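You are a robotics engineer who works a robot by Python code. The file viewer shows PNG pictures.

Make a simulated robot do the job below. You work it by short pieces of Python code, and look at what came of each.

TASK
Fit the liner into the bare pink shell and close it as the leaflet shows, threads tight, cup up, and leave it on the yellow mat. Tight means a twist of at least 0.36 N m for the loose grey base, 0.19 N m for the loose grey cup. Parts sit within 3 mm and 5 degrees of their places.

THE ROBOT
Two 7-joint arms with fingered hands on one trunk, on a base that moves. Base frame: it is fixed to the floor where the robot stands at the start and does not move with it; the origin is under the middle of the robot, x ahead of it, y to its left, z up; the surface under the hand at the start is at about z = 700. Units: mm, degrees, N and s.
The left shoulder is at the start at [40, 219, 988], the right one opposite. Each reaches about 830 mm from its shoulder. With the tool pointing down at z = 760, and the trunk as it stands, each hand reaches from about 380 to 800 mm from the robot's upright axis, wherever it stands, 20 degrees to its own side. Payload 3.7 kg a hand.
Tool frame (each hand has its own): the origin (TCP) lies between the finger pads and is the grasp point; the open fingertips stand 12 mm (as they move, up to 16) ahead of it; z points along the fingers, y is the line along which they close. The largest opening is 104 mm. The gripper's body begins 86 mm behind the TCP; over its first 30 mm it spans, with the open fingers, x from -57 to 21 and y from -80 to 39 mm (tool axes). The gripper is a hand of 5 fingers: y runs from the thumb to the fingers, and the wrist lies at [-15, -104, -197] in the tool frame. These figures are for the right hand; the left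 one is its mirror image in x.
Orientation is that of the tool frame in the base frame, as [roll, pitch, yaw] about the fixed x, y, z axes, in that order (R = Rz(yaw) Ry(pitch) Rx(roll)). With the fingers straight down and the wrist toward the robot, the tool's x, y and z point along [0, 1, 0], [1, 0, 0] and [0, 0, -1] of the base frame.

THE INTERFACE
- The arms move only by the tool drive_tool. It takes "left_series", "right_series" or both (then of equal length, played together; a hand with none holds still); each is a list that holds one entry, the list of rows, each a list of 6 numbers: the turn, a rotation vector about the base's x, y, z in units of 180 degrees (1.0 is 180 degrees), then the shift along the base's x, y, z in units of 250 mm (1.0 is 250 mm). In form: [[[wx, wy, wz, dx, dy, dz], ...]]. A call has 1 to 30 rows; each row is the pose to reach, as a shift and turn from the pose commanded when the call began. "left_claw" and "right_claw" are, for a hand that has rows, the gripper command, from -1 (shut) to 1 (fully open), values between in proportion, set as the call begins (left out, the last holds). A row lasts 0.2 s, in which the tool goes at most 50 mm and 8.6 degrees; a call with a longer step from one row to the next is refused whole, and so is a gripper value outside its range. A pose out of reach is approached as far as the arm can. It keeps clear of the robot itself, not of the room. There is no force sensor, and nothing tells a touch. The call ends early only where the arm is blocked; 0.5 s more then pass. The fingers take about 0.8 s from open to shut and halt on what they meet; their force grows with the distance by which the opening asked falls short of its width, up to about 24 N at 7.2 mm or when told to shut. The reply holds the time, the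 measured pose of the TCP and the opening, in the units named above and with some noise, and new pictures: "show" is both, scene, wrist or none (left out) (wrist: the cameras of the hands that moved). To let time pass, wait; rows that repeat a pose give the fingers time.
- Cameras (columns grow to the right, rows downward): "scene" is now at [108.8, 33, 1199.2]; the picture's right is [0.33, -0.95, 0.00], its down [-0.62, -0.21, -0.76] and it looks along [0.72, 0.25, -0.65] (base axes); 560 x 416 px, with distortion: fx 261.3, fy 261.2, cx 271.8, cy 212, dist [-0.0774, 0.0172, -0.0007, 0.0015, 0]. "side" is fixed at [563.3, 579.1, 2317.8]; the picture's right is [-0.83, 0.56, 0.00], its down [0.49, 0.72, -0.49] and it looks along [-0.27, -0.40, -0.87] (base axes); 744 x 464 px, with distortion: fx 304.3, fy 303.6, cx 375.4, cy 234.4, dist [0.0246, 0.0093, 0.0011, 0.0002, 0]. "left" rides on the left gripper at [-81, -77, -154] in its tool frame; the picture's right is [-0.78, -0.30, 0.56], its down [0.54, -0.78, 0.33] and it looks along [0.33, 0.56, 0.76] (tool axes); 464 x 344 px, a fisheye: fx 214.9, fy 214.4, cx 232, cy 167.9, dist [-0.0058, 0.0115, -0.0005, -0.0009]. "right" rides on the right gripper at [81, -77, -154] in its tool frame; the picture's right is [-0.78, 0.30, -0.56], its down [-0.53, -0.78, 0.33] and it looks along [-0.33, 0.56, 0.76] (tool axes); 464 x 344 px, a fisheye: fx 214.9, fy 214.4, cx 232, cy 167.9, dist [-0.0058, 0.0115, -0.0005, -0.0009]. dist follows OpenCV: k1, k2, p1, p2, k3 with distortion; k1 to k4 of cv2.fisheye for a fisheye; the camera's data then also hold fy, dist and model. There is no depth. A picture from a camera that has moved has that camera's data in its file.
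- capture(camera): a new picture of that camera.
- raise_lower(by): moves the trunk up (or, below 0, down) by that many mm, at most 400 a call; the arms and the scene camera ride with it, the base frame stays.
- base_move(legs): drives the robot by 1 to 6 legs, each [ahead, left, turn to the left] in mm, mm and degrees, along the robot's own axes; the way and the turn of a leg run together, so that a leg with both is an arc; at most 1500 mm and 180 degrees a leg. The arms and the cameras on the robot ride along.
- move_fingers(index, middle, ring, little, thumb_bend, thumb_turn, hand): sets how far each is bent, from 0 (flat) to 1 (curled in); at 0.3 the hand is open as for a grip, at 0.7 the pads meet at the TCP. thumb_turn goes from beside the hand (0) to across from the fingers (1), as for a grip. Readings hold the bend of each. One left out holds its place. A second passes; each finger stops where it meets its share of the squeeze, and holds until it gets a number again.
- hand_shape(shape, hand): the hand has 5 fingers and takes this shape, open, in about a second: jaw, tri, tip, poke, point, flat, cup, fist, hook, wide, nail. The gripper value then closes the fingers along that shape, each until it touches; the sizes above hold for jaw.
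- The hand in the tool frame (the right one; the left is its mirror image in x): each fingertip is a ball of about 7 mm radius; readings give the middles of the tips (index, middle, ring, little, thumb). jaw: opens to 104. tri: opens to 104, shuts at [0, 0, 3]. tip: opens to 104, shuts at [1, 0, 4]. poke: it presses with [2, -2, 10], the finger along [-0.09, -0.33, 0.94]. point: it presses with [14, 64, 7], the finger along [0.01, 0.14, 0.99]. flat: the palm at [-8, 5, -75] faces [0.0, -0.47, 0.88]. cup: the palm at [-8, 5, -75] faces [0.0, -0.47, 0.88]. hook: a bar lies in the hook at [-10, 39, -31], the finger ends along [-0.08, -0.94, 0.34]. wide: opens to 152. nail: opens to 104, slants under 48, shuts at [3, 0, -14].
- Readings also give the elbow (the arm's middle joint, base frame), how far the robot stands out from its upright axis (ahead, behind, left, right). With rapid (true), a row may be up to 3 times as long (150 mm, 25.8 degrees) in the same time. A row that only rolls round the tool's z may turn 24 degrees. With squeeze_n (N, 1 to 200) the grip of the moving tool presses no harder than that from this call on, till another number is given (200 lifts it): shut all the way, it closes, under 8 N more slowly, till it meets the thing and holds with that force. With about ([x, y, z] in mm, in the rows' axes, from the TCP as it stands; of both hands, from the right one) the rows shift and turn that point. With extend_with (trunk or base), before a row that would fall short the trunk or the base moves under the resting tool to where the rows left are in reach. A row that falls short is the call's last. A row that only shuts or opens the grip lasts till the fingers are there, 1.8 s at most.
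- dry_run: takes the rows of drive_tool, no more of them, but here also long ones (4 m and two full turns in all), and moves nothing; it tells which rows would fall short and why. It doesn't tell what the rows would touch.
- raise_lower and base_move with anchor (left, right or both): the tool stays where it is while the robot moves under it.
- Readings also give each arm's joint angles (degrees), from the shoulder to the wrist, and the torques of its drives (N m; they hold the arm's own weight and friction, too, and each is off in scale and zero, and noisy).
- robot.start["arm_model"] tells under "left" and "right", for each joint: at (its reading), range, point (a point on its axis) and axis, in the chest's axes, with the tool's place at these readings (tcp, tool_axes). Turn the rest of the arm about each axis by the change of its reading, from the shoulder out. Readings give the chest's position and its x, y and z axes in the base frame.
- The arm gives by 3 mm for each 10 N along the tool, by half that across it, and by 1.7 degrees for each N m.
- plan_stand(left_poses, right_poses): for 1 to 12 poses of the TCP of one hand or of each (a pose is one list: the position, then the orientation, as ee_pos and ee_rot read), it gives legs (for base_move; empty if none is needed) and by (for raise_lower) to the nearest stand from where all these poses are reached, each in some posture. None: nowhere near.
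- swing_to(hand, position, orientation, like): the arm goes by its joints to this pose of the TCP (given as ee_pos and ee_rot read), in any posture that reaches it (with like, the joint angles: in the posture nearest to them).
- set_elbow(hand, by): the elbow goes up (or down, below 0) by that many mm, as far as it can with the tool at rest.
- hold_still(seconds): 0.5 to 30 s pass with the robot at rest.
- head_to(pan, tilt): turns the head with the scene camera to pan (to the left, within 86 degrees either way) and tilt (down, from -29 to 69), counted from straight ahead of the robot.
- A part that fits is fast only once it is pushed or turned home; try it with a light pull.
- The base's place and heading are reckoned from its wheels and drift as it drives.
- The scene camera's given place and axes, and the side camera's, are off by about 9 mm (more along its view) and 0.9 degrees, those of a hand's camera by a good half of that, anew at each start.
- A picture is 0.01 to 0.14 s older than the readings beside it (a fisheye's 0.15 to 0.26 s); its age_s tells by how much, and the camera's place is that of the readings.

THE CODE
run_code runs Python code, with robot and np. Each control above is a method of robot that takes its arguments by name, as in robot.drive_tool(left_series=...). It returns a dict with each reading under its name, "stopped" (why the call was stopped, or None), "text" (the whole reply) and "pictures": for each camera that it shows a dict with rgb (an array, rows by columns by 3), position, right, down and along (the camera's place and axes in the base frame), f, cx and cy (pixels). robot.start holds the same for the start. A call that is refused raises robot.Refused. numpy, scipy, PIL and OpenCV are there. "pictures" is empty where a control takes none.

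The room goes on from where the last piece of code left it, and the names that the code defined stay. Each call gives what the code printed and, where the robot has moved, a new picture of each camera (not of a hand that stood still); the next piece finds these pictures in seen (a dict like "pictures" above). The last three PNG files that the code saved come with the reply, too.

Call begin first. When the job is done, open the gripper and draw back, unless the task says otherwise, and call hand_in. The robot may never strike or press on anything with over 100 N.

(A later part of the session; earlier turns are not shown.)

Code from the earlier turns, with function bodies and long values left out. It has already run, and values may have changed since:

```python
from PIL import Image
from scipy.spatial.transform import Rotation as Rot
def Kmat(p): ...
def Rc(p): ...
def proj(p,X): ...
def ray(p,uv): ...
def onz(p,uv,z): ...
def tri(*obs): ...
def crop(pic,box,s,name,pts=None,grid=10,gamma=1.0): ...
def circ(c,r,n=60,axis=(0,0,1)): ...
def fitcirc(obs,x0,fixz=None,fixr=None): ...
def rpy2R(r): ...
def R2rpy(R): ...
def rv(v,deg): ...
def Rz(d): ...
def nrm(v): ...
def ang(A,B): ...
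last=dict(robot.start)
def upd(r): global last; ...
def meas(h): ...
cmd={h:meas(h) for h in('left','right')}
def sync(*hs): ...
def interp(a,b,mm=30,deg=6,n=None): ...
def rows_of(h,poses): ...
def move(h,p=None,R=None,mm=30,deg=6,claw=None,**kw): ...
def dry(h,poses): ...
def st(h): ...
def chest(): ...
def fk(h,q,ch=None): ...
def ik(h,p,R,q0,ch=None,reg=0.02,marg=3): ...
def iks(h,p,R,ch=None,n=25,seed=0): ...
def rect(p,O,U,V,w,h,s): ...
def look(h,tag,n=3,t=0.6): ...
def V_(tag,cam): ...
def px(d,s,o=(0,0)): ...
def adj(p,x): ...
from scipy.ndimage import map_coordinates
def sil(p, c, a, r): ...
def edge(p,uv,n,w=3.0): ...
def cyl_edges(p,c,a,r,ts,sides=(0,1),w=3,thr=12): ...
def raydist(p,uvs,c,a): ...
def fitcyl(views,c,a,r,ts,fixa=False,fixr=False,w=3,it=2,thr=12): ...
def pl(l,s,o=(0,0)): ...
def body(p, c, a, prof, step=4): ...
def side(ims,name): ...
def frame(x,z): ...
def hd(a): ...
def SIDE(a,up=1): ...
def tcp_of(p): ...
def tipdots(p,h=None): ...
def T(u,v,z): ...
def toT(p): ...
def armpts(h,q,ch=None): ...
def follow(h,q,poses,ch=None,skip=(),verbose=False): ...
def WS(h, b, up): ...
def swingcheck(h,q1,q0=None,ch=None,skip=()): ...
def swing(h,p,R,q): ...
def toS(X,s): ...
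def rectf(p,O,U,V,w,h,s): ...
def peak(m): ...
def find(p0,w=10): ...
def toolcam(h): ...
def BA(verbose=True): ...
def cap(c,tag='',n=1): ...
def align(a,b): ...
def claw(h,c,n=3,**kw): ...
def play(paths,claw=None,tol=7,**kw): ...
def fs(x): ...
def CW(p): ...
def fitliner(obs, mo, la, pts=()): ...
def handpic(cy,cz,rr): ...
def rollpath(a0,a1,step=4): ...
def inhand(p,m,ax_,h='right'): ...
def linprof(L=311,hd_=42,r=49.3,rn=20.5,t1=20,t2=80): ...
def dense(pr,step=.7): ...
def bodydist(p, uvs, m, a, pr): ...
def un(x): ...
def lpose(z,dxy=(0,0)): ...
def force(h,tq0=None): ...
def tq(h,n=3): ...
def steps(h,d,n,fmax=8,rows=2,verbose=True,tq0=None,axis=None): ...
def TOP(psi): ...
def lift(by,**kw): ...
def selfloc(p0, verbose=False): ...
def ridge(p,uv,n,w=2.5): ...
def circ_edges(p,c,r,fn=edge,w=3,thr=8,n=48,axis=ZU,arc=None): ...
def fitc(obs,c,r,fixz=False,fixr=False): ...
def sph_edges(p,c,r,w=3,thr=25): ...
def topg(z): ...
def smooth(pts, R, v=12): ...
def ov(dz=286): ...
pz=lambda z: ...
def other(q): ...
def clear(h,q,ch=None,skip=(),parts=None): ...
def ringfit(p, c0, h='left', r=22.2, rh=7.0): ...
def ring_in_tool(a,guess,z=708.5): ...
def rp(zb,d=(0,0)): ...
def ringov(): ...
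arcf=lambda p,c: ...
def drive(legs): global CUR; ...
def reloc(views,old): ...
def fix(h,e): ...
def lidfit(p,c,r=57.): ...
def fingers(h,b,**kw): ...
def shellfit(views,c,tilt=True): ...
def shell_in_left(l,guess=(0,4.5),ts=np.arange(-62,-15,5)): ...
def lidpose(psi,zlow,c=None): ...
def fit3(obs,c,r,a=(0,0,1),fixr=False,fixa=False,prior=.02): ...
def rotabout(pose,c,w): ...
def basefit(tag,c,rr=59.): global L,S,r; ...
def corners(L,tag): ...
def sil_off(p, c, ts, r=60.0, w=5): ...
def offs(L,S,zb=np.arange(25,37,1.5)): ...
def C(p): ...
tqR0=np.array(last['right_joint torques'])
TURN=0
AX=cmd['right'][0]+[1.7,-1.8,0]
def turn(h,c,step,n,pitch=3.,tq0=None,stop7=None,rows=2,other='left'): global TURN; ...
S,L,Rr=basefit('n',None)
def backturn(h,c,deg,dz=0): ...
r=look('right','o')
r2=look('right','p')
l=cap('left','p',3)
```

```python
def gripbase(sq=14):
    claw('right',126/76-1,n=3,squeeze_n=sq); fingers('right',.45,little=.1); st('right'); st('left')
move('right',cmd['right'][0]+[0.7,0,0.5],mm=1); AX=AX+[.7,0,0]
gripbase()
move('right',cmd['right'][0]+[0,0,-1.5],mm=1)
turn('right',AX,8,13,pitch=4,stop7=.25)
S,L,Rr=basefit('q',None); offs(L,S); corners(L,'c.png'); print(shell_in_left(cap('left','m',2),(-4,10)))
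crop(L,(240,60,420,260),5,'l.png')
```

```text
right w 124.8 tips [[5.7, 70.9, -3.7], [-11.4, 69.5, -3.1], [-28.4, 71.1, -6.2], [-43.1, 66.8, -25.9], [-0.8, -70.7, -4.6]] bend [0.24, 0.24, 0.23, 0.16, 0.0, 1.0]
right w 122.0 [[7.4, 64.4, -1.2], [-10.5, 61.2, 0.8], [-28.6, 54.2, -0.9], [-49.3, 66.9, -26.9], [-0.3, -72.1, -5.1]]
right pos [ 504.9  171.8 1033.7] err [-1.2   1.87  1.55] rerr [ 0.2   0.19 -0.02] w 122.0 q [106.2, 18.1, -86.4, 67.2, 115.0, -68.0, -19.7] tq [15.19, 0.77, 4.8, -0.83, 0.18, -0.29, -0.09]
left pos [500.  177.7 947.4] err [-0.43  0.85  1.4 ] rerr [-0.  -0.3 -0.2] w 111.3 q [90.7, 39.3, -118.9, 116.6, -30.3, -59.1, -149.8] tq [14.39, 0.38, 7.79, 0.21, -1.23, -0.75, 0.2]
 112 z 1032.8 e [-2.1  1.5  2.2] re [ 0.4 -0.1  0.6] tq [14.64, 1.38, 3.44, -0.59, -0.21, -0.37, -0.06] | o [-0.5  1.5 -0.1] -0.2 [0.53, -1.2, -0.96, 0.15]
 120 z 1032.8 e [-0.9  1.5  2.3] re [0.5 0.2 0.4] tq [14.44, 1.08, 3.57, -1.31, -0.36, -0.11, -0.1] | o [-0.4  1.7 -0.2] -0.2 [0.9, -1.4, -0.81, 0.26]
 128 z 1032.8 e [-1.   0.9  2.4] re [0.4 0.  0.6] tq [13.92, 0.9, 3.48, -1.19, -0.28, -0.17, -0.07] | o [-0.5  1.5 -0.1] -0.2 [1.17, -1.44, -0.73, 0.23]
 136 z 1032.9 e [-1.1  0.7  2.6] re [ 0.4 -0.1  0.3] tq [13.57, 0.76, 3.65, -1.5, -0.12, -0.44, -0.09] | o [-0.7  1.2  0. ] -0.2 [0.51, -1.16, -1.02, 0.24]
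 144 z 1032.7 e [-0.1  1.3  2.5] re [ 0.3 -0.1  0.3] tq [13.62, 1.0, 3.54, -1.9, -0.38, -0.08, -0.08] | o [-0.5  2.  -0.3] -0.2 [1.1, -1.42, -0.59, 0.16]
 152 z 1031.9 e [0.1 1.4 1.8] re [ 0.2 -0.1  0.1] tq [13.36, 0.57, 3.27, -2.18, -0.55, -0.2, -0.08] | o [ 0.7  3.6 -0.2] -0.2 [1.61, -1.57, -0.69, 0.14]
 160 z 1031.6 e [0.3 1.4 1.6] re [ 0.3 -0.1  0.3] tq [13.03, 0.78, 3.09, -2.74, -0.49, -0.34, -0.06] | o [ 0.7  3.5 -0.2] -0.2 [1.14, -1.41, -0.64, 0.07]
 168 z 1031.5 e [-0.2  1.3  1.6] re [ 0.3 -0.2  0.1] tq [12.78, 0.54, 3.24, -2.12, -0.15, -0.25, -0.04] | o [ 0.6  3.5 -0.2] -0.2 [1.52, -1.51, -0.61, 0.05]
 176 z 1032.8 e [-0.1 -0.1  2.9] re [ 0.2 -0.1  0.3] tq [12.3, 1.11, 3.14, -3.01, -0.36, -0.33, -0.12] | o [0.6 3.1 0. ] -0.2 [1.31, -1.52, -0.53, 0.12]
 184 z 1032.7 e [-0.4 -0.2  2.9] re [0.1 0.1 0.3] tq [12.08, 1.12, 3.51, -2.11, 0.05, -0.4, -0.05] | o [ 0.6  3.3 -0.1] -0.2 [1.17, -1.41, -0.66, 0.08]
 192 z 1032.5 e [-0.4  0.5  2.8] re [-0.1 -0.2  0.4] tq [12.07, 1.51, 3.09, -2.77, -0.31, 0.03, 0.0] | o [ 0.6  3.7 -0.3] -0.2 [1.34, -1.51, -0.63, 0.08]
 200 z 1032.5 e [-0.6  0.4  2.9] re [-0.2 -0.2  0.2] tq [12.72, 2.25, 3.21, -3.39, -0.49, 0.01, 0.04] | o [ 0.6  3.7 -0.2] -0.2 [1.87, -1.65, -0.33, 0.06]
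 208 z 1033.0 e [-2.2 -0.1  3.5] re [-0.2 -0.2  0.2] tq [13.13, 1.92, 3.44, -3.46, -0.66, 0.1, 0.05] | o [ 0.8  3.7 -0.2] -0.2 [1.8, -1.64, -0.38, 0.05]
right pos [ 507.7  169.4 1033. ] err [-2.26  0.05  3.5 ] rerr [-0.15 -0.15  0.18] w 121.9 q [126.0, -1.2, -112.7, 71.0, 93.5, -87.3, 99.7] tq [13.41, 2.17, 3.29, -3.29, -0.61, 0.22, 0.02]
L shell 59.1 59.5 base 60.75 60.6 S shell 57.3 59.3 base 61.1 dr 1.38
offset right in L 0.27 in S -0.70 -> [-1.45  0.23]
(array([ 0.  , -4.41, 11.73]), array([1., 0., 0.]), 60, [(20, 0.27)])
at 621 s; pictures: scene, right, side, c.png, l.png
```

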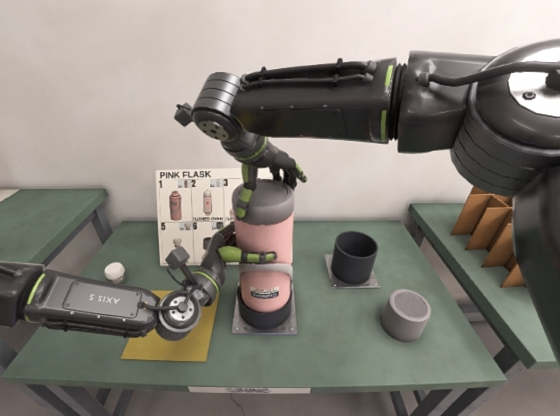

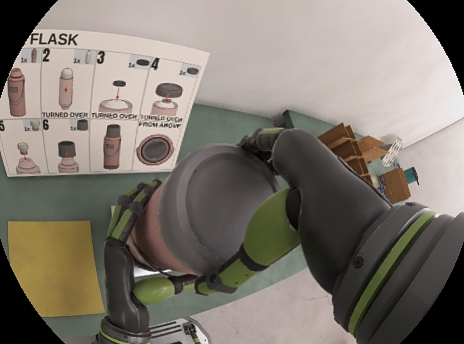

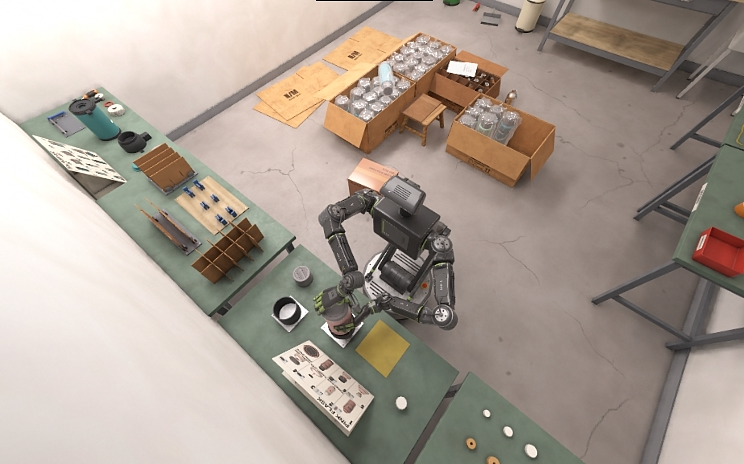

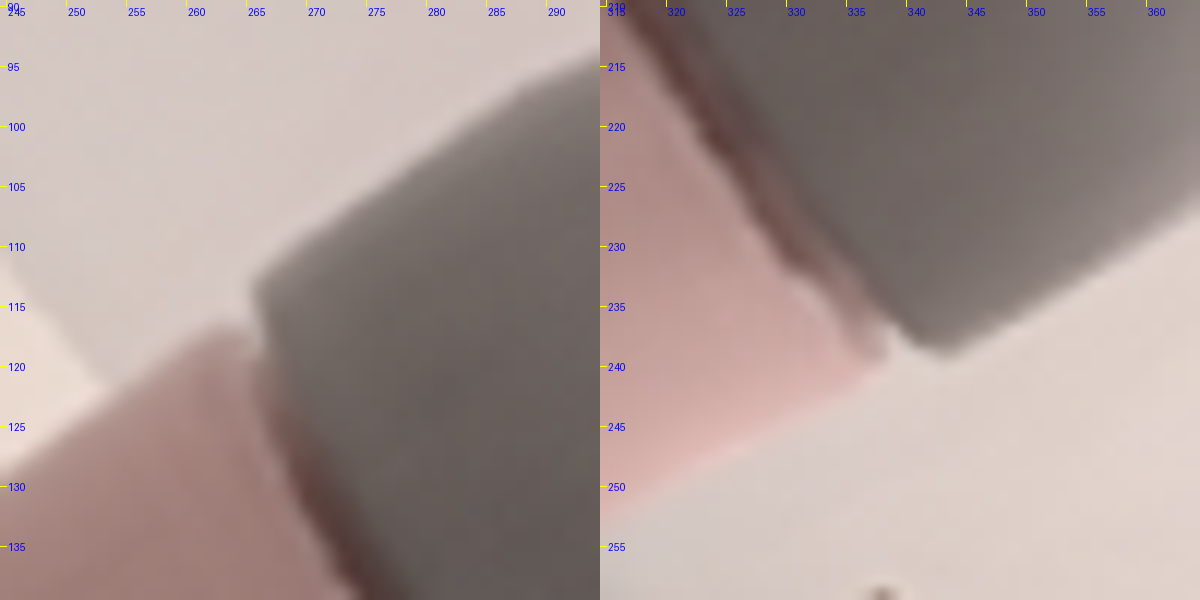

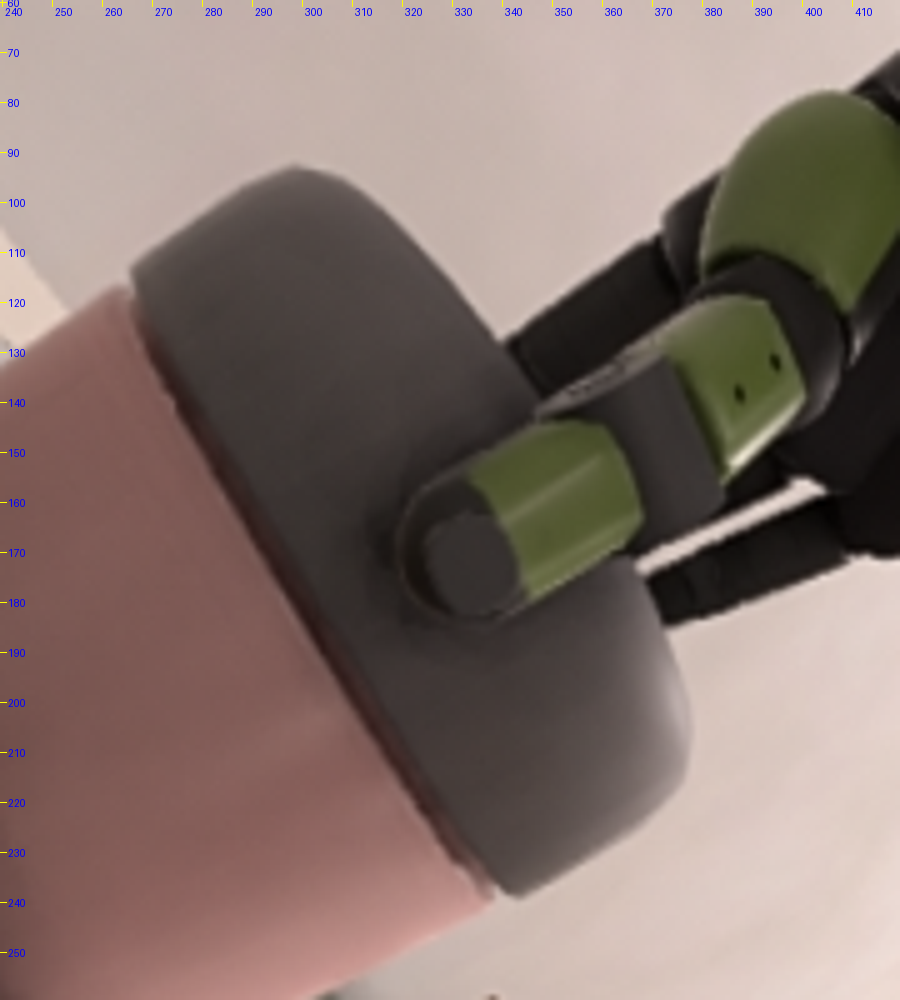

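```python
def gripbase(sq=14,w=122):
    claw('right',w/76-1,n=3,squeeze_n=sq); fingers('right',.45,little=.1); st('right'); st('left')
move('right',cmd['right'][0]+[0,0,1],mm=1.5)
claw('right',138/76-1,n=4)
backturn('right',AX,104,dz=-2)
st('right')
gripbase(16)
r=look('right','s'); crop(r,(120,110,320,310),3,'r.png')
TURN=208
turn('right',AX,8,13,pitch=2.5,stop7=.25)
S,L,Rr=basefit('t',None); offs(L,S); corners(L,'c.png'); print(shell_in_left(cap('left','m',2),(-4,10)))
crop(L,(240,60,420,260),5,'l.png')
```

```text
right w 139.6 tips [[5.7, 75.7, -8.6], [-11.4, 76.5, -7.5], [-28.6, 77.2, -10.5], [-43.2, 72.0, -32.4], [0.1, -79.1, -10.0]] bend [0.2, 0.21, 0.18, 0.08, 0.0, 1.0]
right pos [ 505.8  169.7 1029.6] err [-0.3  -0.23  1.1 ] rerr [-0.2   0.21 -0.11] w 140.9 q [105.7, 18.1, -85.9, 67.0, 114.5, -68.6, -19.8] tq [15.38, -0.45, 4.95, -1.19, 0.12, 0.65, -0.18]
right w 125.4 tips [[5.7, 68.3, -2.6], [-10.6, 65.9, -0.8], [-27.7, 64.3, -2.3], [-43.4, 61.0, -21.4], [1.4, -72.7, -6.7]] bend [0.25, 0.26, 0.27, 0.26, 0.0, 1.0]
right w 122.8 [[5.9, 64.8, -1.3], [-12.0, 60.9, 0.8], [-29.7, 54.0, 1.1], [-49.4, 66.7, -25.7], [3.5, -71.1, -6.6]]
right pos [ 505.5  171.9 1029.7] err [-0.6   1.97  1.2 ] rerr [ 0.49 -0.03  0.17] w 122.8 q [105.5, 18.3, -85.7, 67.3, 114.5, -68.0, -20.1] tq [14.46, 1.06, 3.85, -0.3, -0.16, -0.18, -0.05]
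left pos [501.  180.2 945.7] err [ 0.57  3.35 -0.3 ] rerr [-0.16 -0.25 -0.  ] w 110.7 q [90.8, 39.4, -118.9, 116.7, -30.0, -59.1, -149.9] tq [14.8, -1.07, 8.55, 1.35, -1.61, -0.65, 0.14]
right pos [ 505.5  171.9 1029.6] err [-0.6   1.97  1.1 ] rerr [ 0.59 -0.03  0.27] w 122.7 q [105.5, 18.4, -85.7, 67.4, 114.4, -67.8, -20.0] tq [14.88, 0.74, 3.87, -0.62, -0.1, -0.3, -0.09]
 216 z 1030.5 e [-1.5  0.4  2.1] re [ 0.6 -0.   0.3] tq [15.39, 1.1, 4.05, -0.73, -0.14, -0.24, -0.02] | o [ 0.7  3.1 -0.2] -0.0 [0.89, -1.39, -0.85, 0.12]
 224 z 1030.0 e [-1.8  0.9  1.6] re [0.4 0.1 0.3] tq [15.12, 0.59, 4.07, -1.53, -0.25, -0.38, -0.01] | o [ 0.9  3.1 -0.2] -0.0 [0.86, -1.36, -0.57, 0.15]
 232 z 1029.9 e [-2.   0.2  1.6] re [ 0.6 -0.4  0.2] tq [13.71, -0.02, 3.4, -1.28, -0.19, -0.43, -0.07] | o [0.4 3.  1.2] -0.1 [1.16, -1.41, -0.81, 0.11]
 240 z 1029.6 e [-2.1  1.1  1.3] re [ 0.4 -0.3  0.3] tq [13.61, -0.07, 3.75, -1.95, -0.17, -0.27, -0.08] | o [0.2 3.  0.6] -0.1 [1.34, -1.58, -0.72, 0.08]
 248 z 1029.6 e [-2.4  0.5  1.4] re [ 0.6 -0.4  0.1] tq [12.89, 0.55, 3.78, -1.73, -0.08, -0.25, -0.05] | o [-0.   2.7  0.7] -0.1 [1.09, -1.59, -0.7, 0.13]
 256 z 1029.6 e [-0.   0.1  1.4] re [ 0.4 -0.5  0.4] tq [13.63, 0.48, 3.96, -2.93, -0.45, -0.01, -0.03] | o [0.4 2.8 0.7] -0.1 [1.56, -1.71, -0.51, 0.1]
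 264 z 1029.5 e [-0.3  0.5  1.4] re [ 0.3 -0.1  0.3] tq [13.67, 0.29, 4.39, -2.79, -0.23, 0.09, 0.03] | o [0.3 3.1 0.6] -0.1 [1.73, -1.79, -0.38, 0.1]
 272 z 1029.3 e [-0.2  0.3  1.2] re [ 0.  -0.5  0.2] tq [12.6, 0.51, 3.23, -2.92, -0.55, 0.11, -0.03] | o [0.4 3.  0.8] -0.1 [2.06, -1.89, -0.27, 0.13]
 280 z 1029.4 e [-1.  -1.2  1.4] re [ 0.2 -0.4  0.1] tq [11.42, 0.97, 2.72, -2.73, -0.33, -0.25, -0.04] | o [0.3 2.9 0.8] -0.2 [1.6, -1.55, -0.45, 0.06]
 288 z 1029.4 e [-1.2 -1.3  1.5] re [-0.2 -0.3  0.1] tq [12.08, 1.35, 3.09, -2.91, -0.34, -0.2, -0.07] | o [0.3 3.  0.7] -0.2 [1.78, -1.5, -0.5, 0.03]
 296 z 1029.4 e [-1.3 -1.3  1.5] re [ 0.1 -0.3  0.4] tq [12.7, 2.36, 3.17, -2.57, -0.37, 0.02, 0.03] | o [0.3 3.  0.7] -0.2 [2.26, -1.83, -0.43, 0.05]
 304 z 1029.9 e [-0.9 -1.4  2.1] re [-0.1 -0.3  0.1] tq [12.19, 2.4, 2.64, -3.13, -0.4, -0.16, -0.06] | o [0.3 2.8 0.8] -0.2 [1.53, -1.59, -0.42, 0.08]
 312 z 1029.9 e [-0.9 -0.6  2.1] re [ 0.  -0.3  0.5] tq [12.22, 3.14, 2.45, -3.34, -0.36, 0.14, 0.03] | o [0.5 3.3 0.7] -0.2 [1.95, -1.67, -0.4, 0.06]
right pos [ 509.2  168.3 1029.9] err [-0.76 -1.05  2.12] rerr [-0.15 -0.15  0.38] w 122.1 q [126.5, -1.2, -113.6, 71.6, 94.1, -86.4, 100.0] tq [12.44, 2.55, 2.55, -3.2, -0.52, 0.08, 0.01]
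L shell 58.9 59.0 base 60.5 60.2 S shell 57.0 57.5 base 60.3 dr 1.40
offset right in L 0.20 in S -1.70 -> [-2.82  0.81]
(array([ 0.  , -4.36, 12.37]), array([1., 0., 0.]), 60, [(19, 0.18)])
at 641 s; pictures: scene, side, r.png, c.png, l.png
```

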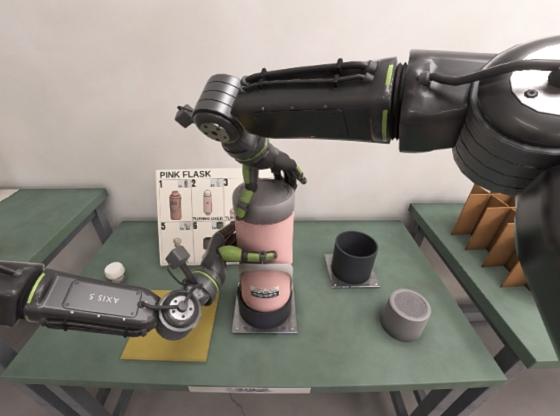

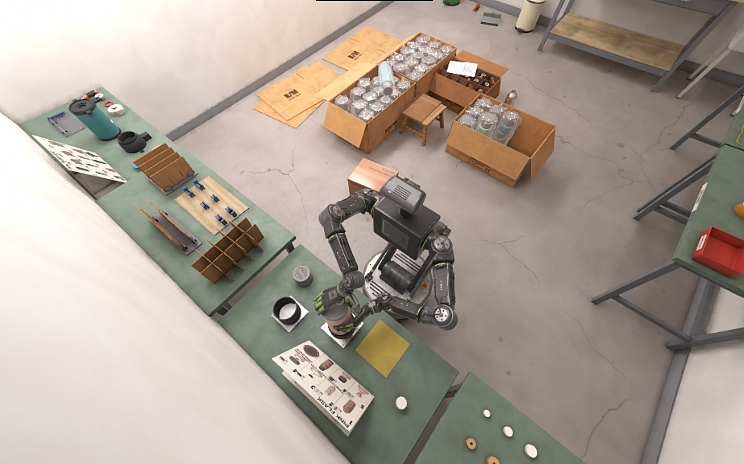

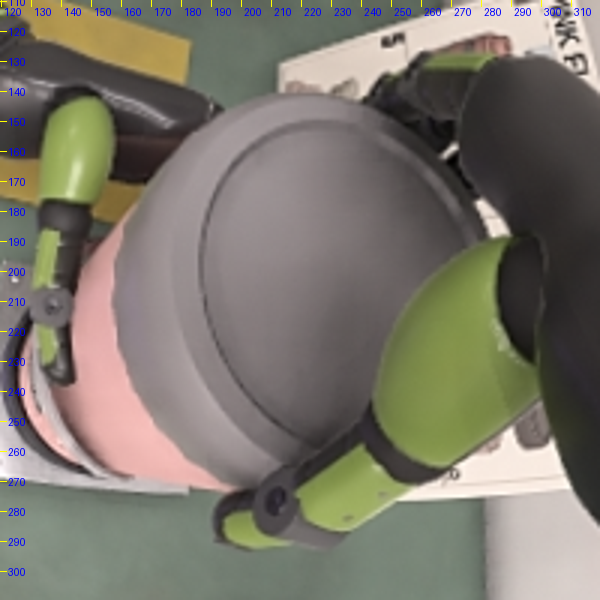

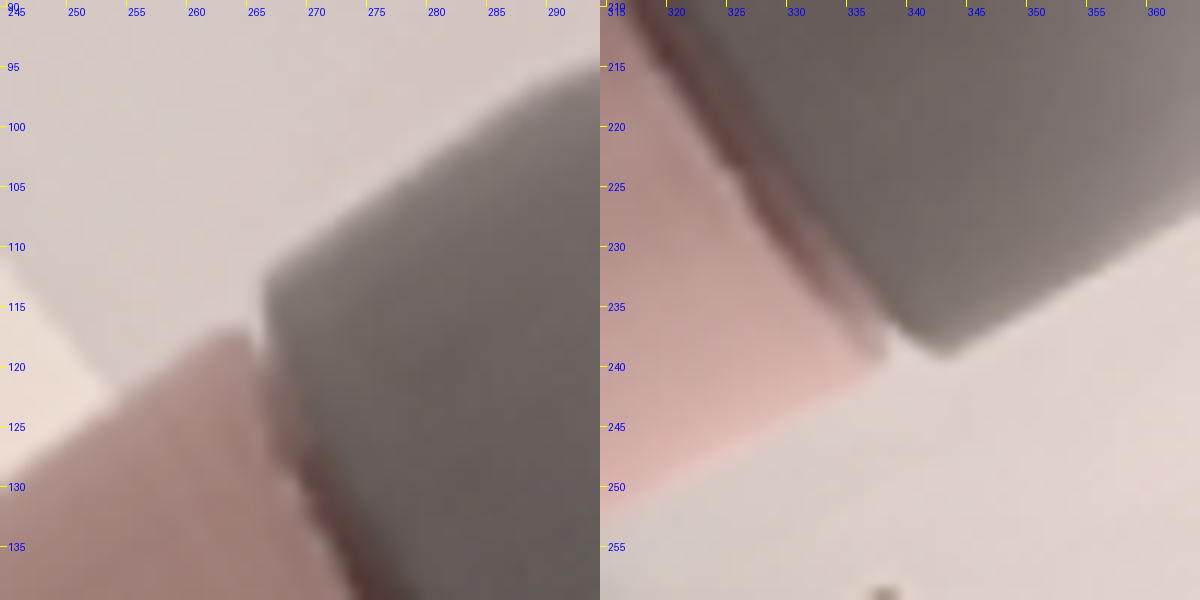

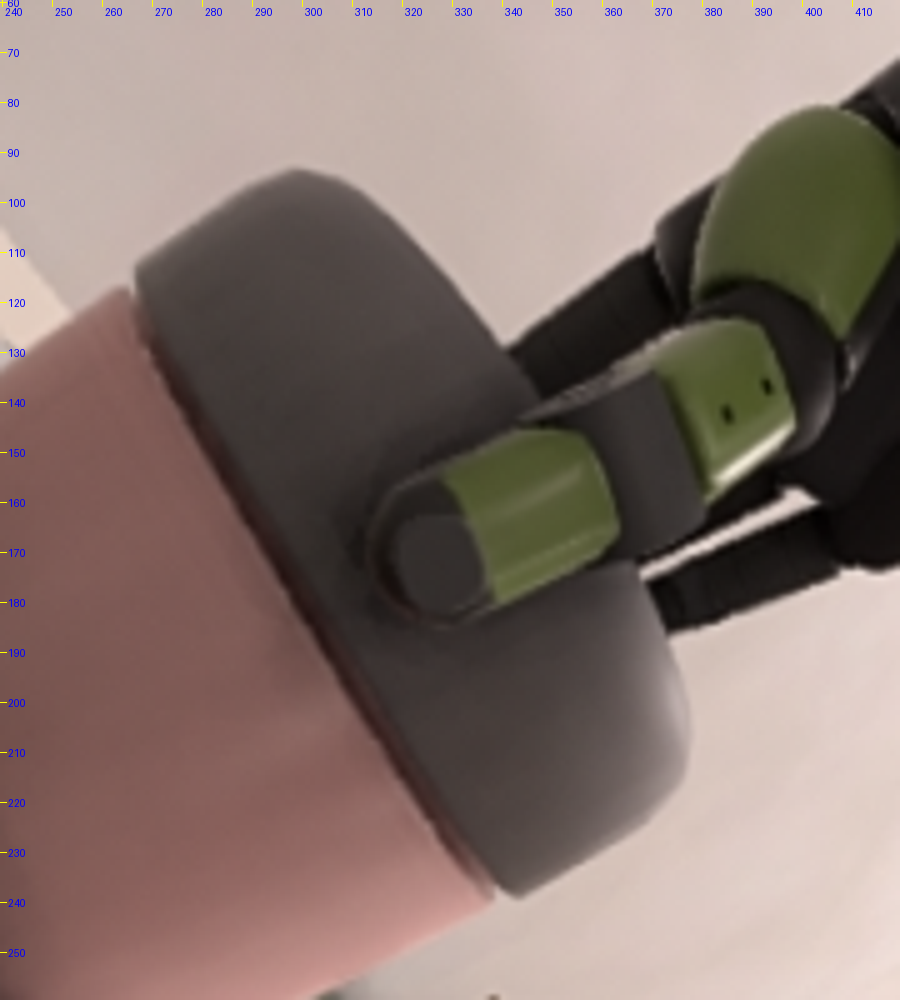

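```python
def gapprof(l,g0=(-4,11)):
    q=ringfit(l,None,'left'); c=shell_in_left(l,g0)[0]
    # tool frame: x is down; sample the near face of the cylinder
    v=q['position']-c; th0=np.arctan2(v[2],v[1]); xs=np.arange(-112,-60,.1); ths=th0+np.radians(np.arange(-50,51,2.))
    X=np.stack([np.broadcast_to(xs[:,None],(len(xs),len(ths))),c[1]+60*np.cos(ths)[None]+0*xs[:,None],c[2]+60*np.sin(ths)[None]+0*xs[:,None]],-1).reshape(-1,3)
    uv=proj(q,X); im=np.asarray(l['rgb'],float)
    g=np.stack([map_coordinates(im[...,k],[uv[:,1],uv[:,0]],order=2) for k in range(3)],1).reshape(len(xs),len(ths),3)
    return xs,g,c
ims=[]
for t in ['k','m','n','q','t']:
    l=V_(t,'left'); xs,g,c=gapprof(l); ims.append(Image.fromarray((255*(g.clip(0,255)/255)**.7).astype(np.uint8)).resize((200,1040),Image.BICUBIC))
    m=g[:,10:41].mean(1); red=m[:,0]-m[:,2]; lum=m.mean(1)
    top=xs[np.argmin(np.gradient(lum)[:200])]
    print(t,c.round(1),'top',top.round(2),'shoulder',xs[300+np.argmax(np.gradient(lum)[300:])].round(2),'edge',xs[250+np.argmax(red[250:]>red[250:280].mean()+6)].round(2))
side(ims,'g.png')
```

```text
k [ 0.  -4.4 11. ] top -106.8 shoulder -69.6 edge -73.1
m [ 0.  -4.4 12.4] top -104.9 shoulder -69.1 edge -71.3
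n [ 0.  -4.4 11.3] top -105.2 shoulder -68.9 edge -71.9
q [ 0.  -4.4 11.7] top -104.7 shoulder -68.9 edge -71.3
t [ 0.  -4.3 12.4] top -104.9 shoulder -69.0 edge -71.4
at 641 s; pictures: g.png
```

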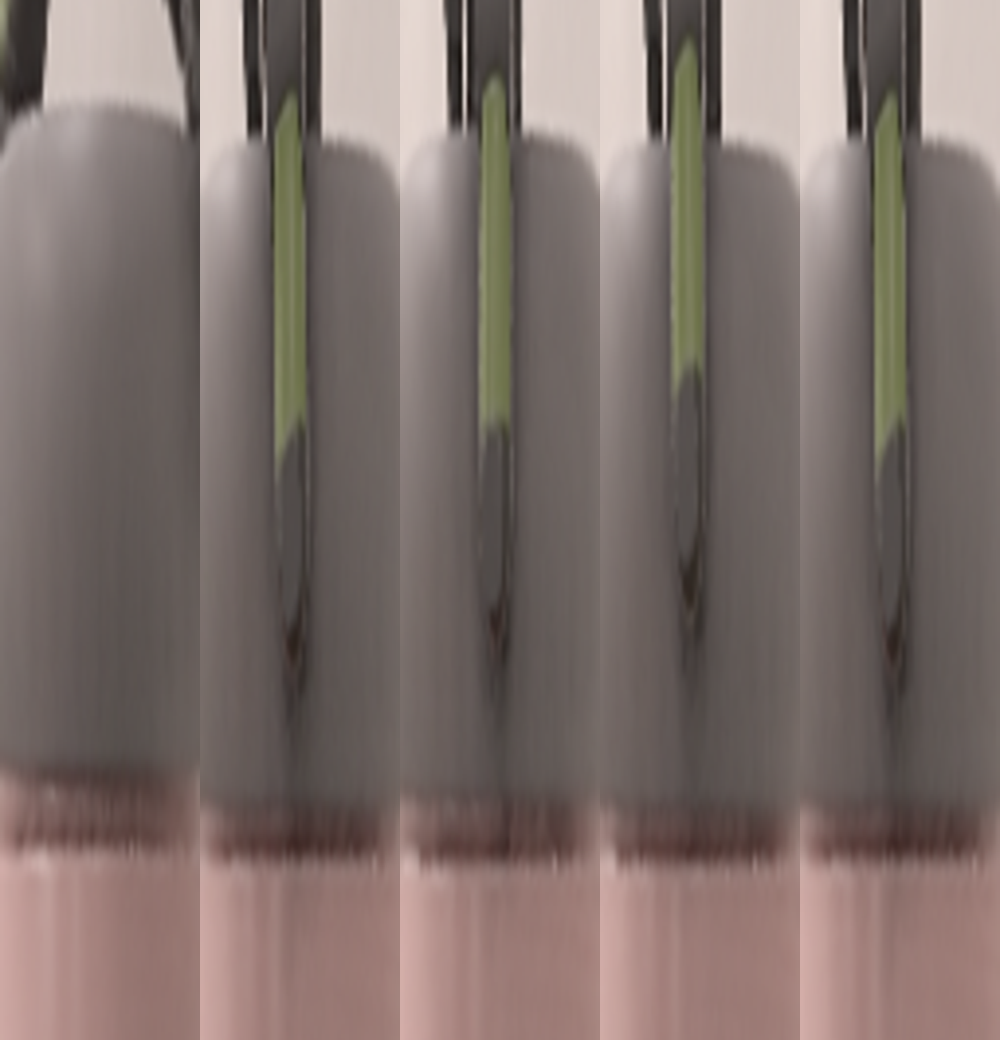

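```python
def gap(tag,show=False):
    upd(robot.hold_still(seconds=.6)); l=cap('left',tag,4); xs,g,c=gapprof(l)
    m=g[:,10:41].mean(1); lum=m.mean(1)
    cols=np.r_[np.arange(6,14),np.arange(36,45)]; lum2=g[:,cols].mean((1,2))
    def cen(y,i): w=np.clip(y[i-12:i+13]-.5*y[i],0,None); return (xs[i-12:i+13]*w).sum()/w.sum()
    gr=np.gradient(lum); i=300+np.argmax(gr[300:-15]); sh=cen(gr,i); g2=-np.gradient(lum2); j=15+np.argmax(g2[15:200]); top=cen(g2,j)
    print(tag,'c',c[1:].round(1),'top %.2f shoulder %.2f diff %.2f'%(top,sh,sh-top)); return Image.fromarray((255*(g.clip(0,255)/255)**.7).astype(np.uint8)).resize((200,1040),Image.BICUBIC)
ims=[gap('u0')]
tq0=np.array(last['right_joint torques'])
for i in range(3):
    steps('right',[0,0,1.5],2,fmax=14,tq0=tq0); ims.append(gap('u%d'%(i+1)))
    if force('right',tq0)[2]<-11: break
side(ims,'g.png')
```

```text
u0 c [-4.4 12.4] top -104.73 shoulder -69.03 diff 35.70
[ 510.   169.3 1029.3] err [-0.6 -1.4  0.8] F [-0.6 -1.6 -2.1] M [ 0.41 -0.23  0.23] w 122.1
[ 510.   169.3 1030.8] err [-1.2 -1.  -0.7] F [ 3.4  1.3 -3.8] M [-0.36  0.28 -0.2 ] w 122.2
u1 c [-4.3 12.3] top -104.73 shoulder -69.00 diff 35.73
[ 510.   169.3 1032.3] err [-1.2  1.2 -2.2] F [ 2.  -1.4 -9. ] M [ 0.24 -0.33  0.1 ] w 122.1
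[ 510.   169.3 1033.8] err [-1.2  1.2 -3.4] F [  3.4   0.6 -11.8] M [-0.11 -0.29 -0.12] w 121.9
u2 c [-4.3 12.3] top -104.90 shoulder -69.24 diff 35.66
[ 510.   169.3 1035.3] err [-1.1 -0.  -2.9] F [  4.9   2.4 -12.3] M [-0.51  0.27 -0.28] w 121.9
[ 510.   169.3 1036.8] err [-1.2 -0.2 -4.1] F [  3.2   0.4 -12. ] M [-0.17  0.05 -0.15] w 121.8
u3 c [-4.3 12.3] top -105.23 shoulder -69.71 diff 35.52
at 647 s; pictures: scene, side, g.png
```

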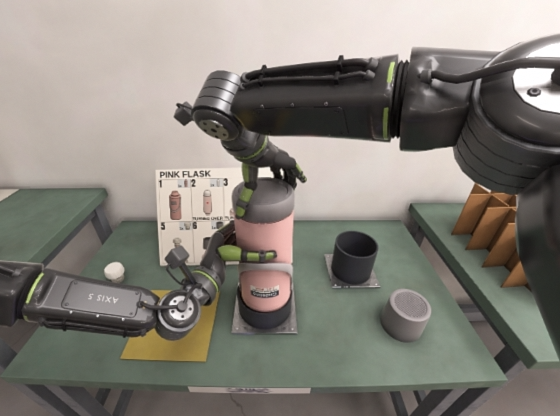

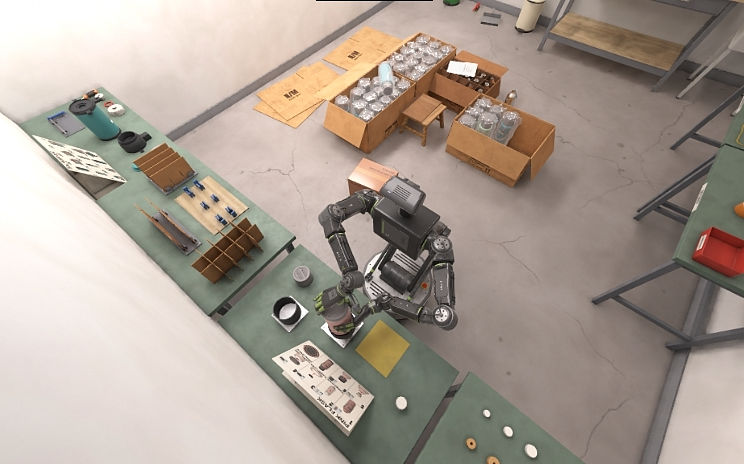

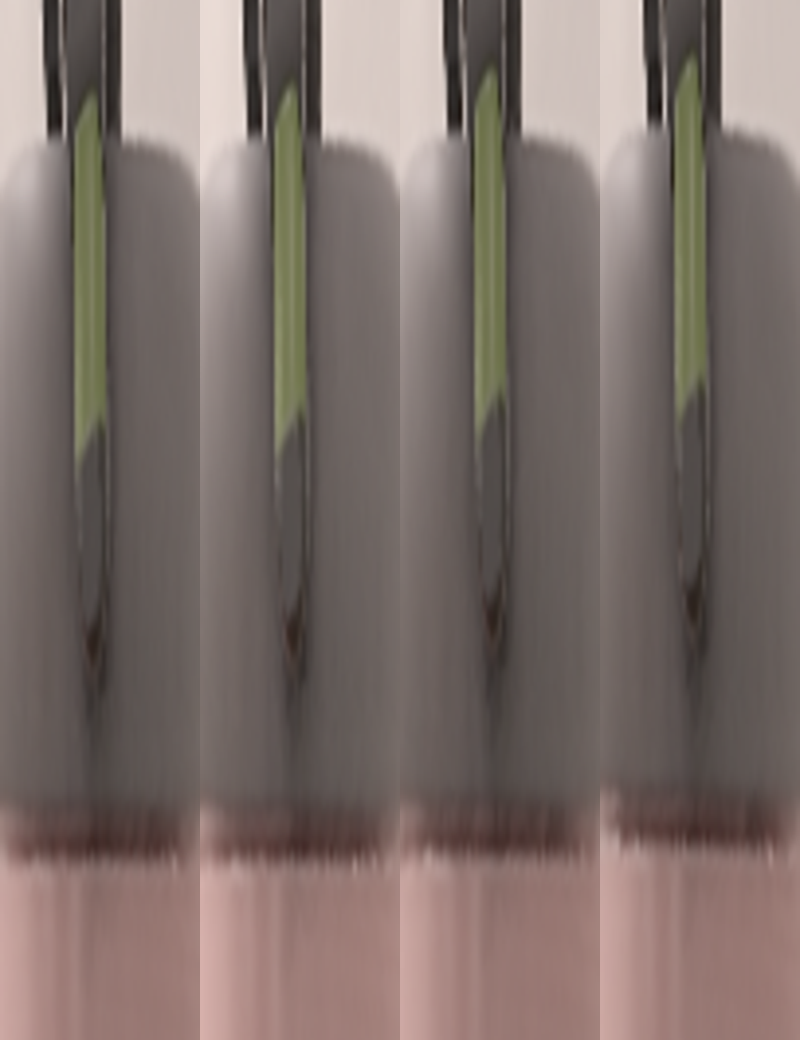

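```python
move('right',cmd['right'][0]+[0,0,-8],mm=1.5)
def stroke(tag,n=13,step=8,sq=16,back=104):
    claw('right',138/76-1,n=4)
    backturn('right',AX,back)
    gripbase(sq); move('right',cmd['right'][0]+[0,0,-1],mm=1)
    t0=TURN; hit=turn('right',AX,step,n,pitch=2,stop7=.25)
    im=gap(tag); print(shell_in_left(V_(tag,'left'),(-4,12))[0])
    if not hit: move('right',cmd['right'][0]+[0,0,1],mm=1)
    return hit,im
hit,im=stroke('v1'); side([ims[0],im],'g.png')
```

```text
right w 140.2 tips [[5.9, 75.0, -8.0], [-11.9, 75.7, -6.7], [-26.5, 75.9, -10.3], [-43.9, 73.2, -32.3], [0.5, -80.5, -10.3]] bend [0.2, 0.21, 0.18, 0.07, 0.0, 1.0]
right w 129.0 tips [[5.8, 68.9, -3.2], [-10.9, 70.1, -3.3], [-26.6, 64.9, -3.5], [-43.8, 61.9, -23.5], [1.2, -73.0, -6.0]] bend [0.26, 0.24, 0.27, 0.26, 0.0, 1.0]
right w 125.5 [[7.4, 65.9, -2.3], [-12.0, 61.4, 0.3], [-29.2, 54.5, 0.2], [-50.0, 70.1, -30.2], [1.9, -73.7, -6.6]]
right pos [ 504.1  170.5 1029.7] err [-2.    0.57  0.92] rerr [ 0.09 -0.01  0.28] w 125.5 q [105.5, 18.2, -85.9, 67.2, 114.5, -68.1, -20.2] tq [14.38, 1.21, 4.19, -0.76, -0.04, -0.05, -0.09]
left pos [499.3 179.4 947.1] err [-1.13  2.55  1.1 ] rerr [-0.04 -0.2   0.1 ] w 109.6 q [90.8, 39.4, -118.9, 116.7, -29.9, -59.1, -149.9] tq [13.87, -1.51, 7.82, 1.21, -1.37, -0.42, 0.08]
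 320 z 1029.5 e [-2.2  0.6  1.8] re [ 0.1 -0.3  0.2] tq [13.94, 0.74, 3.78, -0.6, -0.11, -0.05, -0.02] | o [-1.3  2.7  1. ] -0.1 [1.1, -1.4, -0.36, 0.14]
 328 z 1029.1 e [-1.4  1.6  1.4] re [ 0.2 -0.2  0.2] tq [14.38, 0.51, 4.08, -1.22, -0.25, 0.44, -0.04] | o [-1.2  2.8  1. ] -0.1 [1.17, -1.49, -0.27, 0.07]
 336 z 1028.9 e [-1.5  1.7  1.3] re [ 0.3 -0.2  0.3] tq [13.54, -0.56, 3.66, -1.14, -0.27, 0.31, -0.05] | o [-1.3  3.   0.9] -0.1 [1.31, -1.57, -0.24, 0.09]
 344 z 1030.3 e [-1.2 -0.2  2.7] re [ 0.4 -0.1  0.2] tq [14.13, -0.08, 4.01, -1.92, -0.42, 0.1, -0.04] | o [-1.2  2.7  1.1] -0.2 [1.02, -1.37, -0.43, 0.08]
 352 z 1030.5 e [-2.1  0.1  2.9] re [ 0.5 -0.2  0.1] tq [13.57, -0.24, 3.83, -1.47, -0.16, -0.13, -0.04] | o [-1.3  2.4  1.3] -0.2 [0.8, -1.34, -0.68, 0.17]
 360 z 1028.8 e [-1.3  0.4  1.3] re [ 0.3 -0.   0.2] tq [13.43, 0.0, 3.8, -1.79, -0.3, -0.02, -0.02] | o [-1.3  2.9  1.1] -0.2 [1.44, -1.39, -0.44, 0.12]
 368 z 1028.9 e [-1.3  0.   1.4] re [ 0.3 -0.1  0.1] tq [14.17, 0.31, 4.41, -1.97, -0.26, 0.04, 0.0] | o [-1.3  2.8  1.1] -0.2 [1.34, -1.33, -0.49, 0.11]
 376 z 1028.8 e [-1.7  0.   1.4] re [ 0.2 -0.1  0.3] tq [13.88, 0.07, 4.3, -2.21, -0.09, -0.02, 0.0] | o [-0.8  2.5  1.1] -0.2 [1.19, -1.3, -0.48, 0.09]
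 384 z 1028.4 e [-1.6 -0.2  1. ] re [ 0.2 -0.1  0.1] tq [13.67, 0.86, 3.87, -2.62, -0.22, -0.12, -0.02] | o [-0.8  2.7  1.1] -0.2 [1.14, -1.28, -0.53, 0.08]
 392 z 1028.3 e [-1.7 -0.2  1. ] re [ 0.1 -0.1  0.2] tq [13.75, 1.72, 3.82, -2.48, -0.31, -0.12, -0.01] | o [-0.8  2.9  0.9] -0.2 [1.4, -1.34, -0.54, 0.06]
 400 z 1029.6 e [-1.5 -0.4  2.3] re [-0.  -0.1 -0. ] tq [13.48, 1.63, 3.72, -2.21, -0.22, -0.21, -0.02] | o [-0.8  2.8  0.8] -0.2 [1.26, -1.42, -0.44, 0.06]
 408 z 1029.4 e [-0.9 -0.7  2.2] re [-0.1 -0.1  0.4] tq [12.95, 2.13, 3.12, -3.4, -0.54, -0.16, -0.01] | o [-0.5  2.7  0.9] -0.2 [1.54, -1.38, -0.41, 0.02]
 416 z 1029.1 e [-1.4 -0.4  1.9] re [-0.  -0.1 -0. ] tq [12.07, 2.34, 2.41, -3.16, -0.35, -0.17, 0.0] | o [-0.8  2.9  0.9] -0.2 [1.24, -1.57, -0.31, 0.09]
v1 c [-4.5 12.7] top -104.77 shoulder -69.00 diff 35.77
[ 0.  -4.5 12.7]
at 667 s; pictures: scene, right, side, g.png
```

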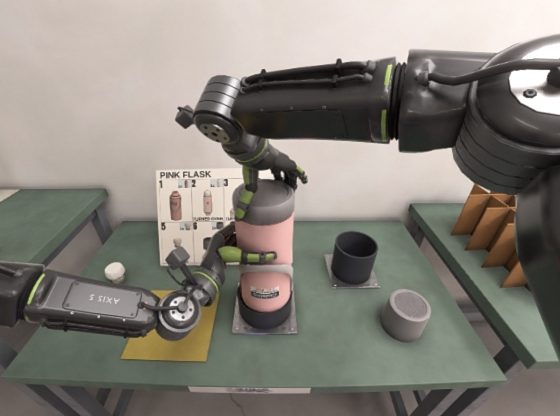

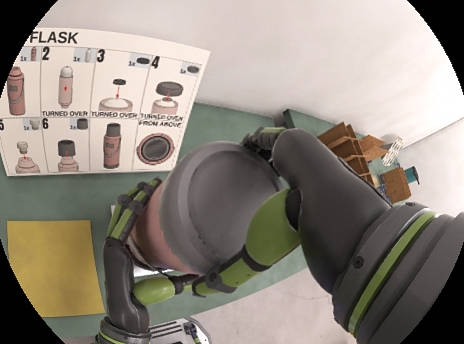

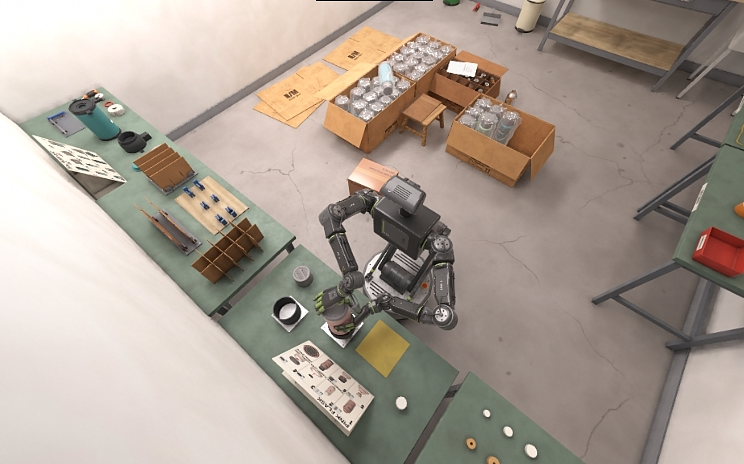

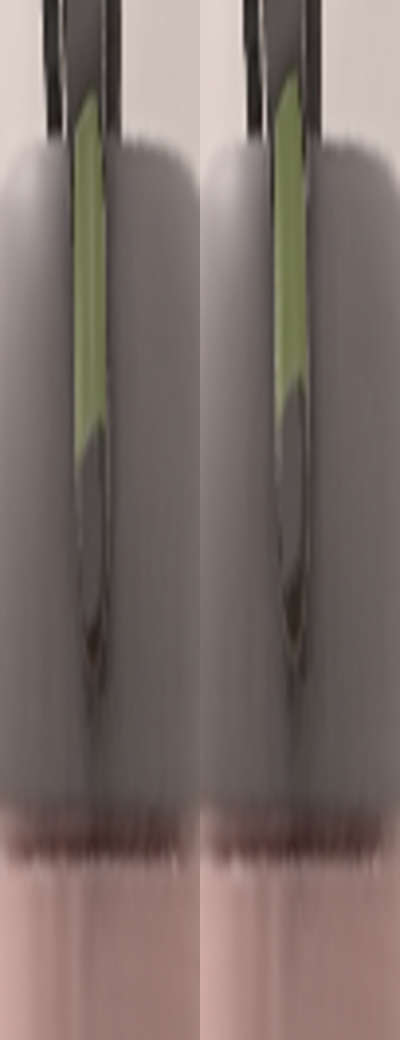

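```python
claw('right',1,n=4); ims=[gap('w0')]
move('right',cmd['right'][0]+[0,0,12],mm=4)
backturn('right',AX,104); ims.append(gap('w1'))
move('right',cmd['right'][0]+[0,0,-10],mm=4)
gripbase(16); move('right',cmd['right'][0]+[0,0,-2],mm=1); ims.append(gap('w2')); ra=cap('right','w2',4)
turn('right',AX,8,6,pitch=2,stop7=.25); ims.append(gap('w3')); rb=cap('right','w3',4)
turn('right',AX,8,7,pitch=2,stop7=.25); ims.append(gap('w4')); rc=cap('right','w4',4)
side(ims,'g.png')
side([crop(x,(140,130,300,290),3,None,gamma=1.0) for x in(ra,rb,rc)],'r.png')
```

```text
right w 152.1 tips [[6.2, 84.0, -15.6], [-10.7, 83.8, -13.2], [-28.3, 83.2, -17.9], [-46.1, 77.5, -37.0], [-0.1, -85.1, -17.2]] bend [0.14, 0.16, 0.13, 0.0, 0.0, 1.0]
w0 c [-4.5 12.8] top -104.90 shoulder -69.18 diff 35.72
w1 c [-4.3 12.7] top -104.93 shoulder -69.31 diff 35.62
right w 118.3 tips [[5.8, 68.1, -1.7], [-11.1, 65.1, 0.1], [-27.3, 60.9, -1.2], [-42.2, 54.9, -17.7], [1.6, -67.7, -2.9]] bend [0.25, 0.27, 0.29, 0.32, 0.07, 0.97]
right w 121.0 [[6.2, 66.8, -1.4], [-11.8, 62.4, 0.5], [-28.6, 54.9, 0.9], [-46.7, 58.1, -19.6], [3.4, -68.8, -3.8]]
right pos [ 503.8  171.3 1031.9] err [-2.3   1.37  1.7 ] rerr [0.7  0.16 0.27] w 121.0 q [104.9, 18.4, -84.7, 67.7, 113.8, -68.2, -19.7] tq [15.27, 1.11, 4.21, -0.2, -0.12, -0.31, -0.04]
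left pos [499.1 179.7 945.8] err [-1.33  2.85 -0.2 ] rerr [-0.04 -0.3  -0.1 ] w 112.1 q [90.7, 39.5, -118.9, 116.6, -30.2, -59.0, -149.7] tq [14.45, -1.58, 8.33, 0.8, -1.36, -0.57, 0.08]
w2 c [-4.3 12.7] top -102.90 shoulder -69.06 diff 33.84
 424 z 1031.4 e [-0.6  1.8  3.2] re [0.8 0.  0.2] tq [14.46, 1.05, 3.42, -0.78, -0.43, -0.13, -0.05] | o [-1.   2.9  0. ] -0.2 [1.32, -1.55, -0.29, 0.1]
 432 z 1031.4 e [-0.7  2.2  3.3] re [0.7 0.2 0.3] tq [14.27, -0.18, 3.63, -1.2, -0.23, -0.2, -0.02] | o [-1.1  3.1 -0.1] -0.2 [1.63, -1.59, -0.24, 0.06]
 440 z 1030.0 e [-1.3  0.9  1.9] re [ 0.7 -0.1  0.6] tq [14.08, -0.18, 3.67, -1.54, -0.25, -0.25, -0.03] | o [-1.   2.9  0. ] -0.1 [1.52, -1.51, -0.31, 0.08]
 448 z 1030.5 e [0.1 1.1 2.5] re [ 0.6 -0.3  0.2] tq [13.74, 0.17, 3.45, -1.49, -0.28, -0.29, -0.05] | o [-0.9  2.7  0.1] -0.3 [1.74, -1.44, -0.29, 0.07]
 456 z 1030.4 e [-0.7  1.3  2.4] re [ 0.5 -0.5 -0. ] tq [14.11, -0.06, 4.2, -1.29, 0.05, -0.35, -0.02] | o [-1.3  2.9  0. ] -0.2 [1.35, -1.47, -0.43, 0.09]
 464 z 1030.2 e [-0.3  1.3  2.3] re [ 0.3 -0.5  0.3] tq [13.3, 0.46, 3.41, -2.16, -0.14, -0.43, -0.04] | o [-1.3  3.   0. ] -0.3 [0.98, -1.45, -0.42, 0.12]
w3 c [-4.5 13.1] top -104.12 shoulder -69.01 diff 35.11
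 472 z 1030.8 e [-2.7  1.3  2.9] re [ 0.1 -0.7  0.2] tq [12.65, 0.54, 3.6, -1.98, 0.09, -0.4, -0.13] | o [-1.4  3.1 -0.1] -0.3 [0.82, -1.31, -0.42, 0.07]
 480 z 1029.8 e [-0.3  0.3  2. ] re [ 0.5 -0.6  0.1] tq [13.2, 0.35, 3.71, -1.81, -0.05, -0.24, -0.02] | o [-1.1  2.8  0. ] -0.3 [1.44, -1.4, -0.37, 0.03]
 488 z 1030.2 e [-0.7  1.7  2.4] re [ 0.3 -0.5  0.2] tq [12.88, 1.16, 3.05, -2.79, -0.21, -0.25, -0.02] | o [-1.1  3.1  0. ] -0.3 [1.34, -1.39, -0.34, 0.04]
 496 z 1029.6 e [ 0.  -0.2  1.8] re [ 0.1 -0.7  0.4] tq [12.33, 1.28, 3.02, -2.34, 0.16, -0.46, -0.07] | o [-1.4  2.9  0. ] -0.3 [1.27, -1.36, -0.51, 0.07]
 504 z 1030.2 e [-0.7 -1.   2.5] re [-0.  -0.7  0.1] tq [12.57, 1.54, 3.04, -2.45, 0.17, -0.39, -0.09] | o [-1.1  2.6  1.7] -0.2 [1.3, -1.42, -0.39, 0.08]
 512 z 1030.1 e [-1.1 -0.7  2.4] re [-0.  -0.7  0.1] tq [12.44, 1.92, 2.99, -2.47, 0.17, -0.38, -0.11] | o [-1.2  2.9  1.6] -0.2 [1.09, -1.39, -0.45, 0.05]
 520 z 1029.9 e [-1.  -0.1  2.3] re [ 0.  -0.6 -0. ] tq [12.03, 2.75, 3.41, -2.53, 0.2, -0.23, -0.04] | o [-1.4  3.1  0.6] -0.2 [1.23, -1.32, -0.45, 0.01]
w4 c [-4.4 13.1] top -103.73 shoulder -68.90 diff 34.83
at 692 s; pictures: scene, right, side, g.png, r.png
```

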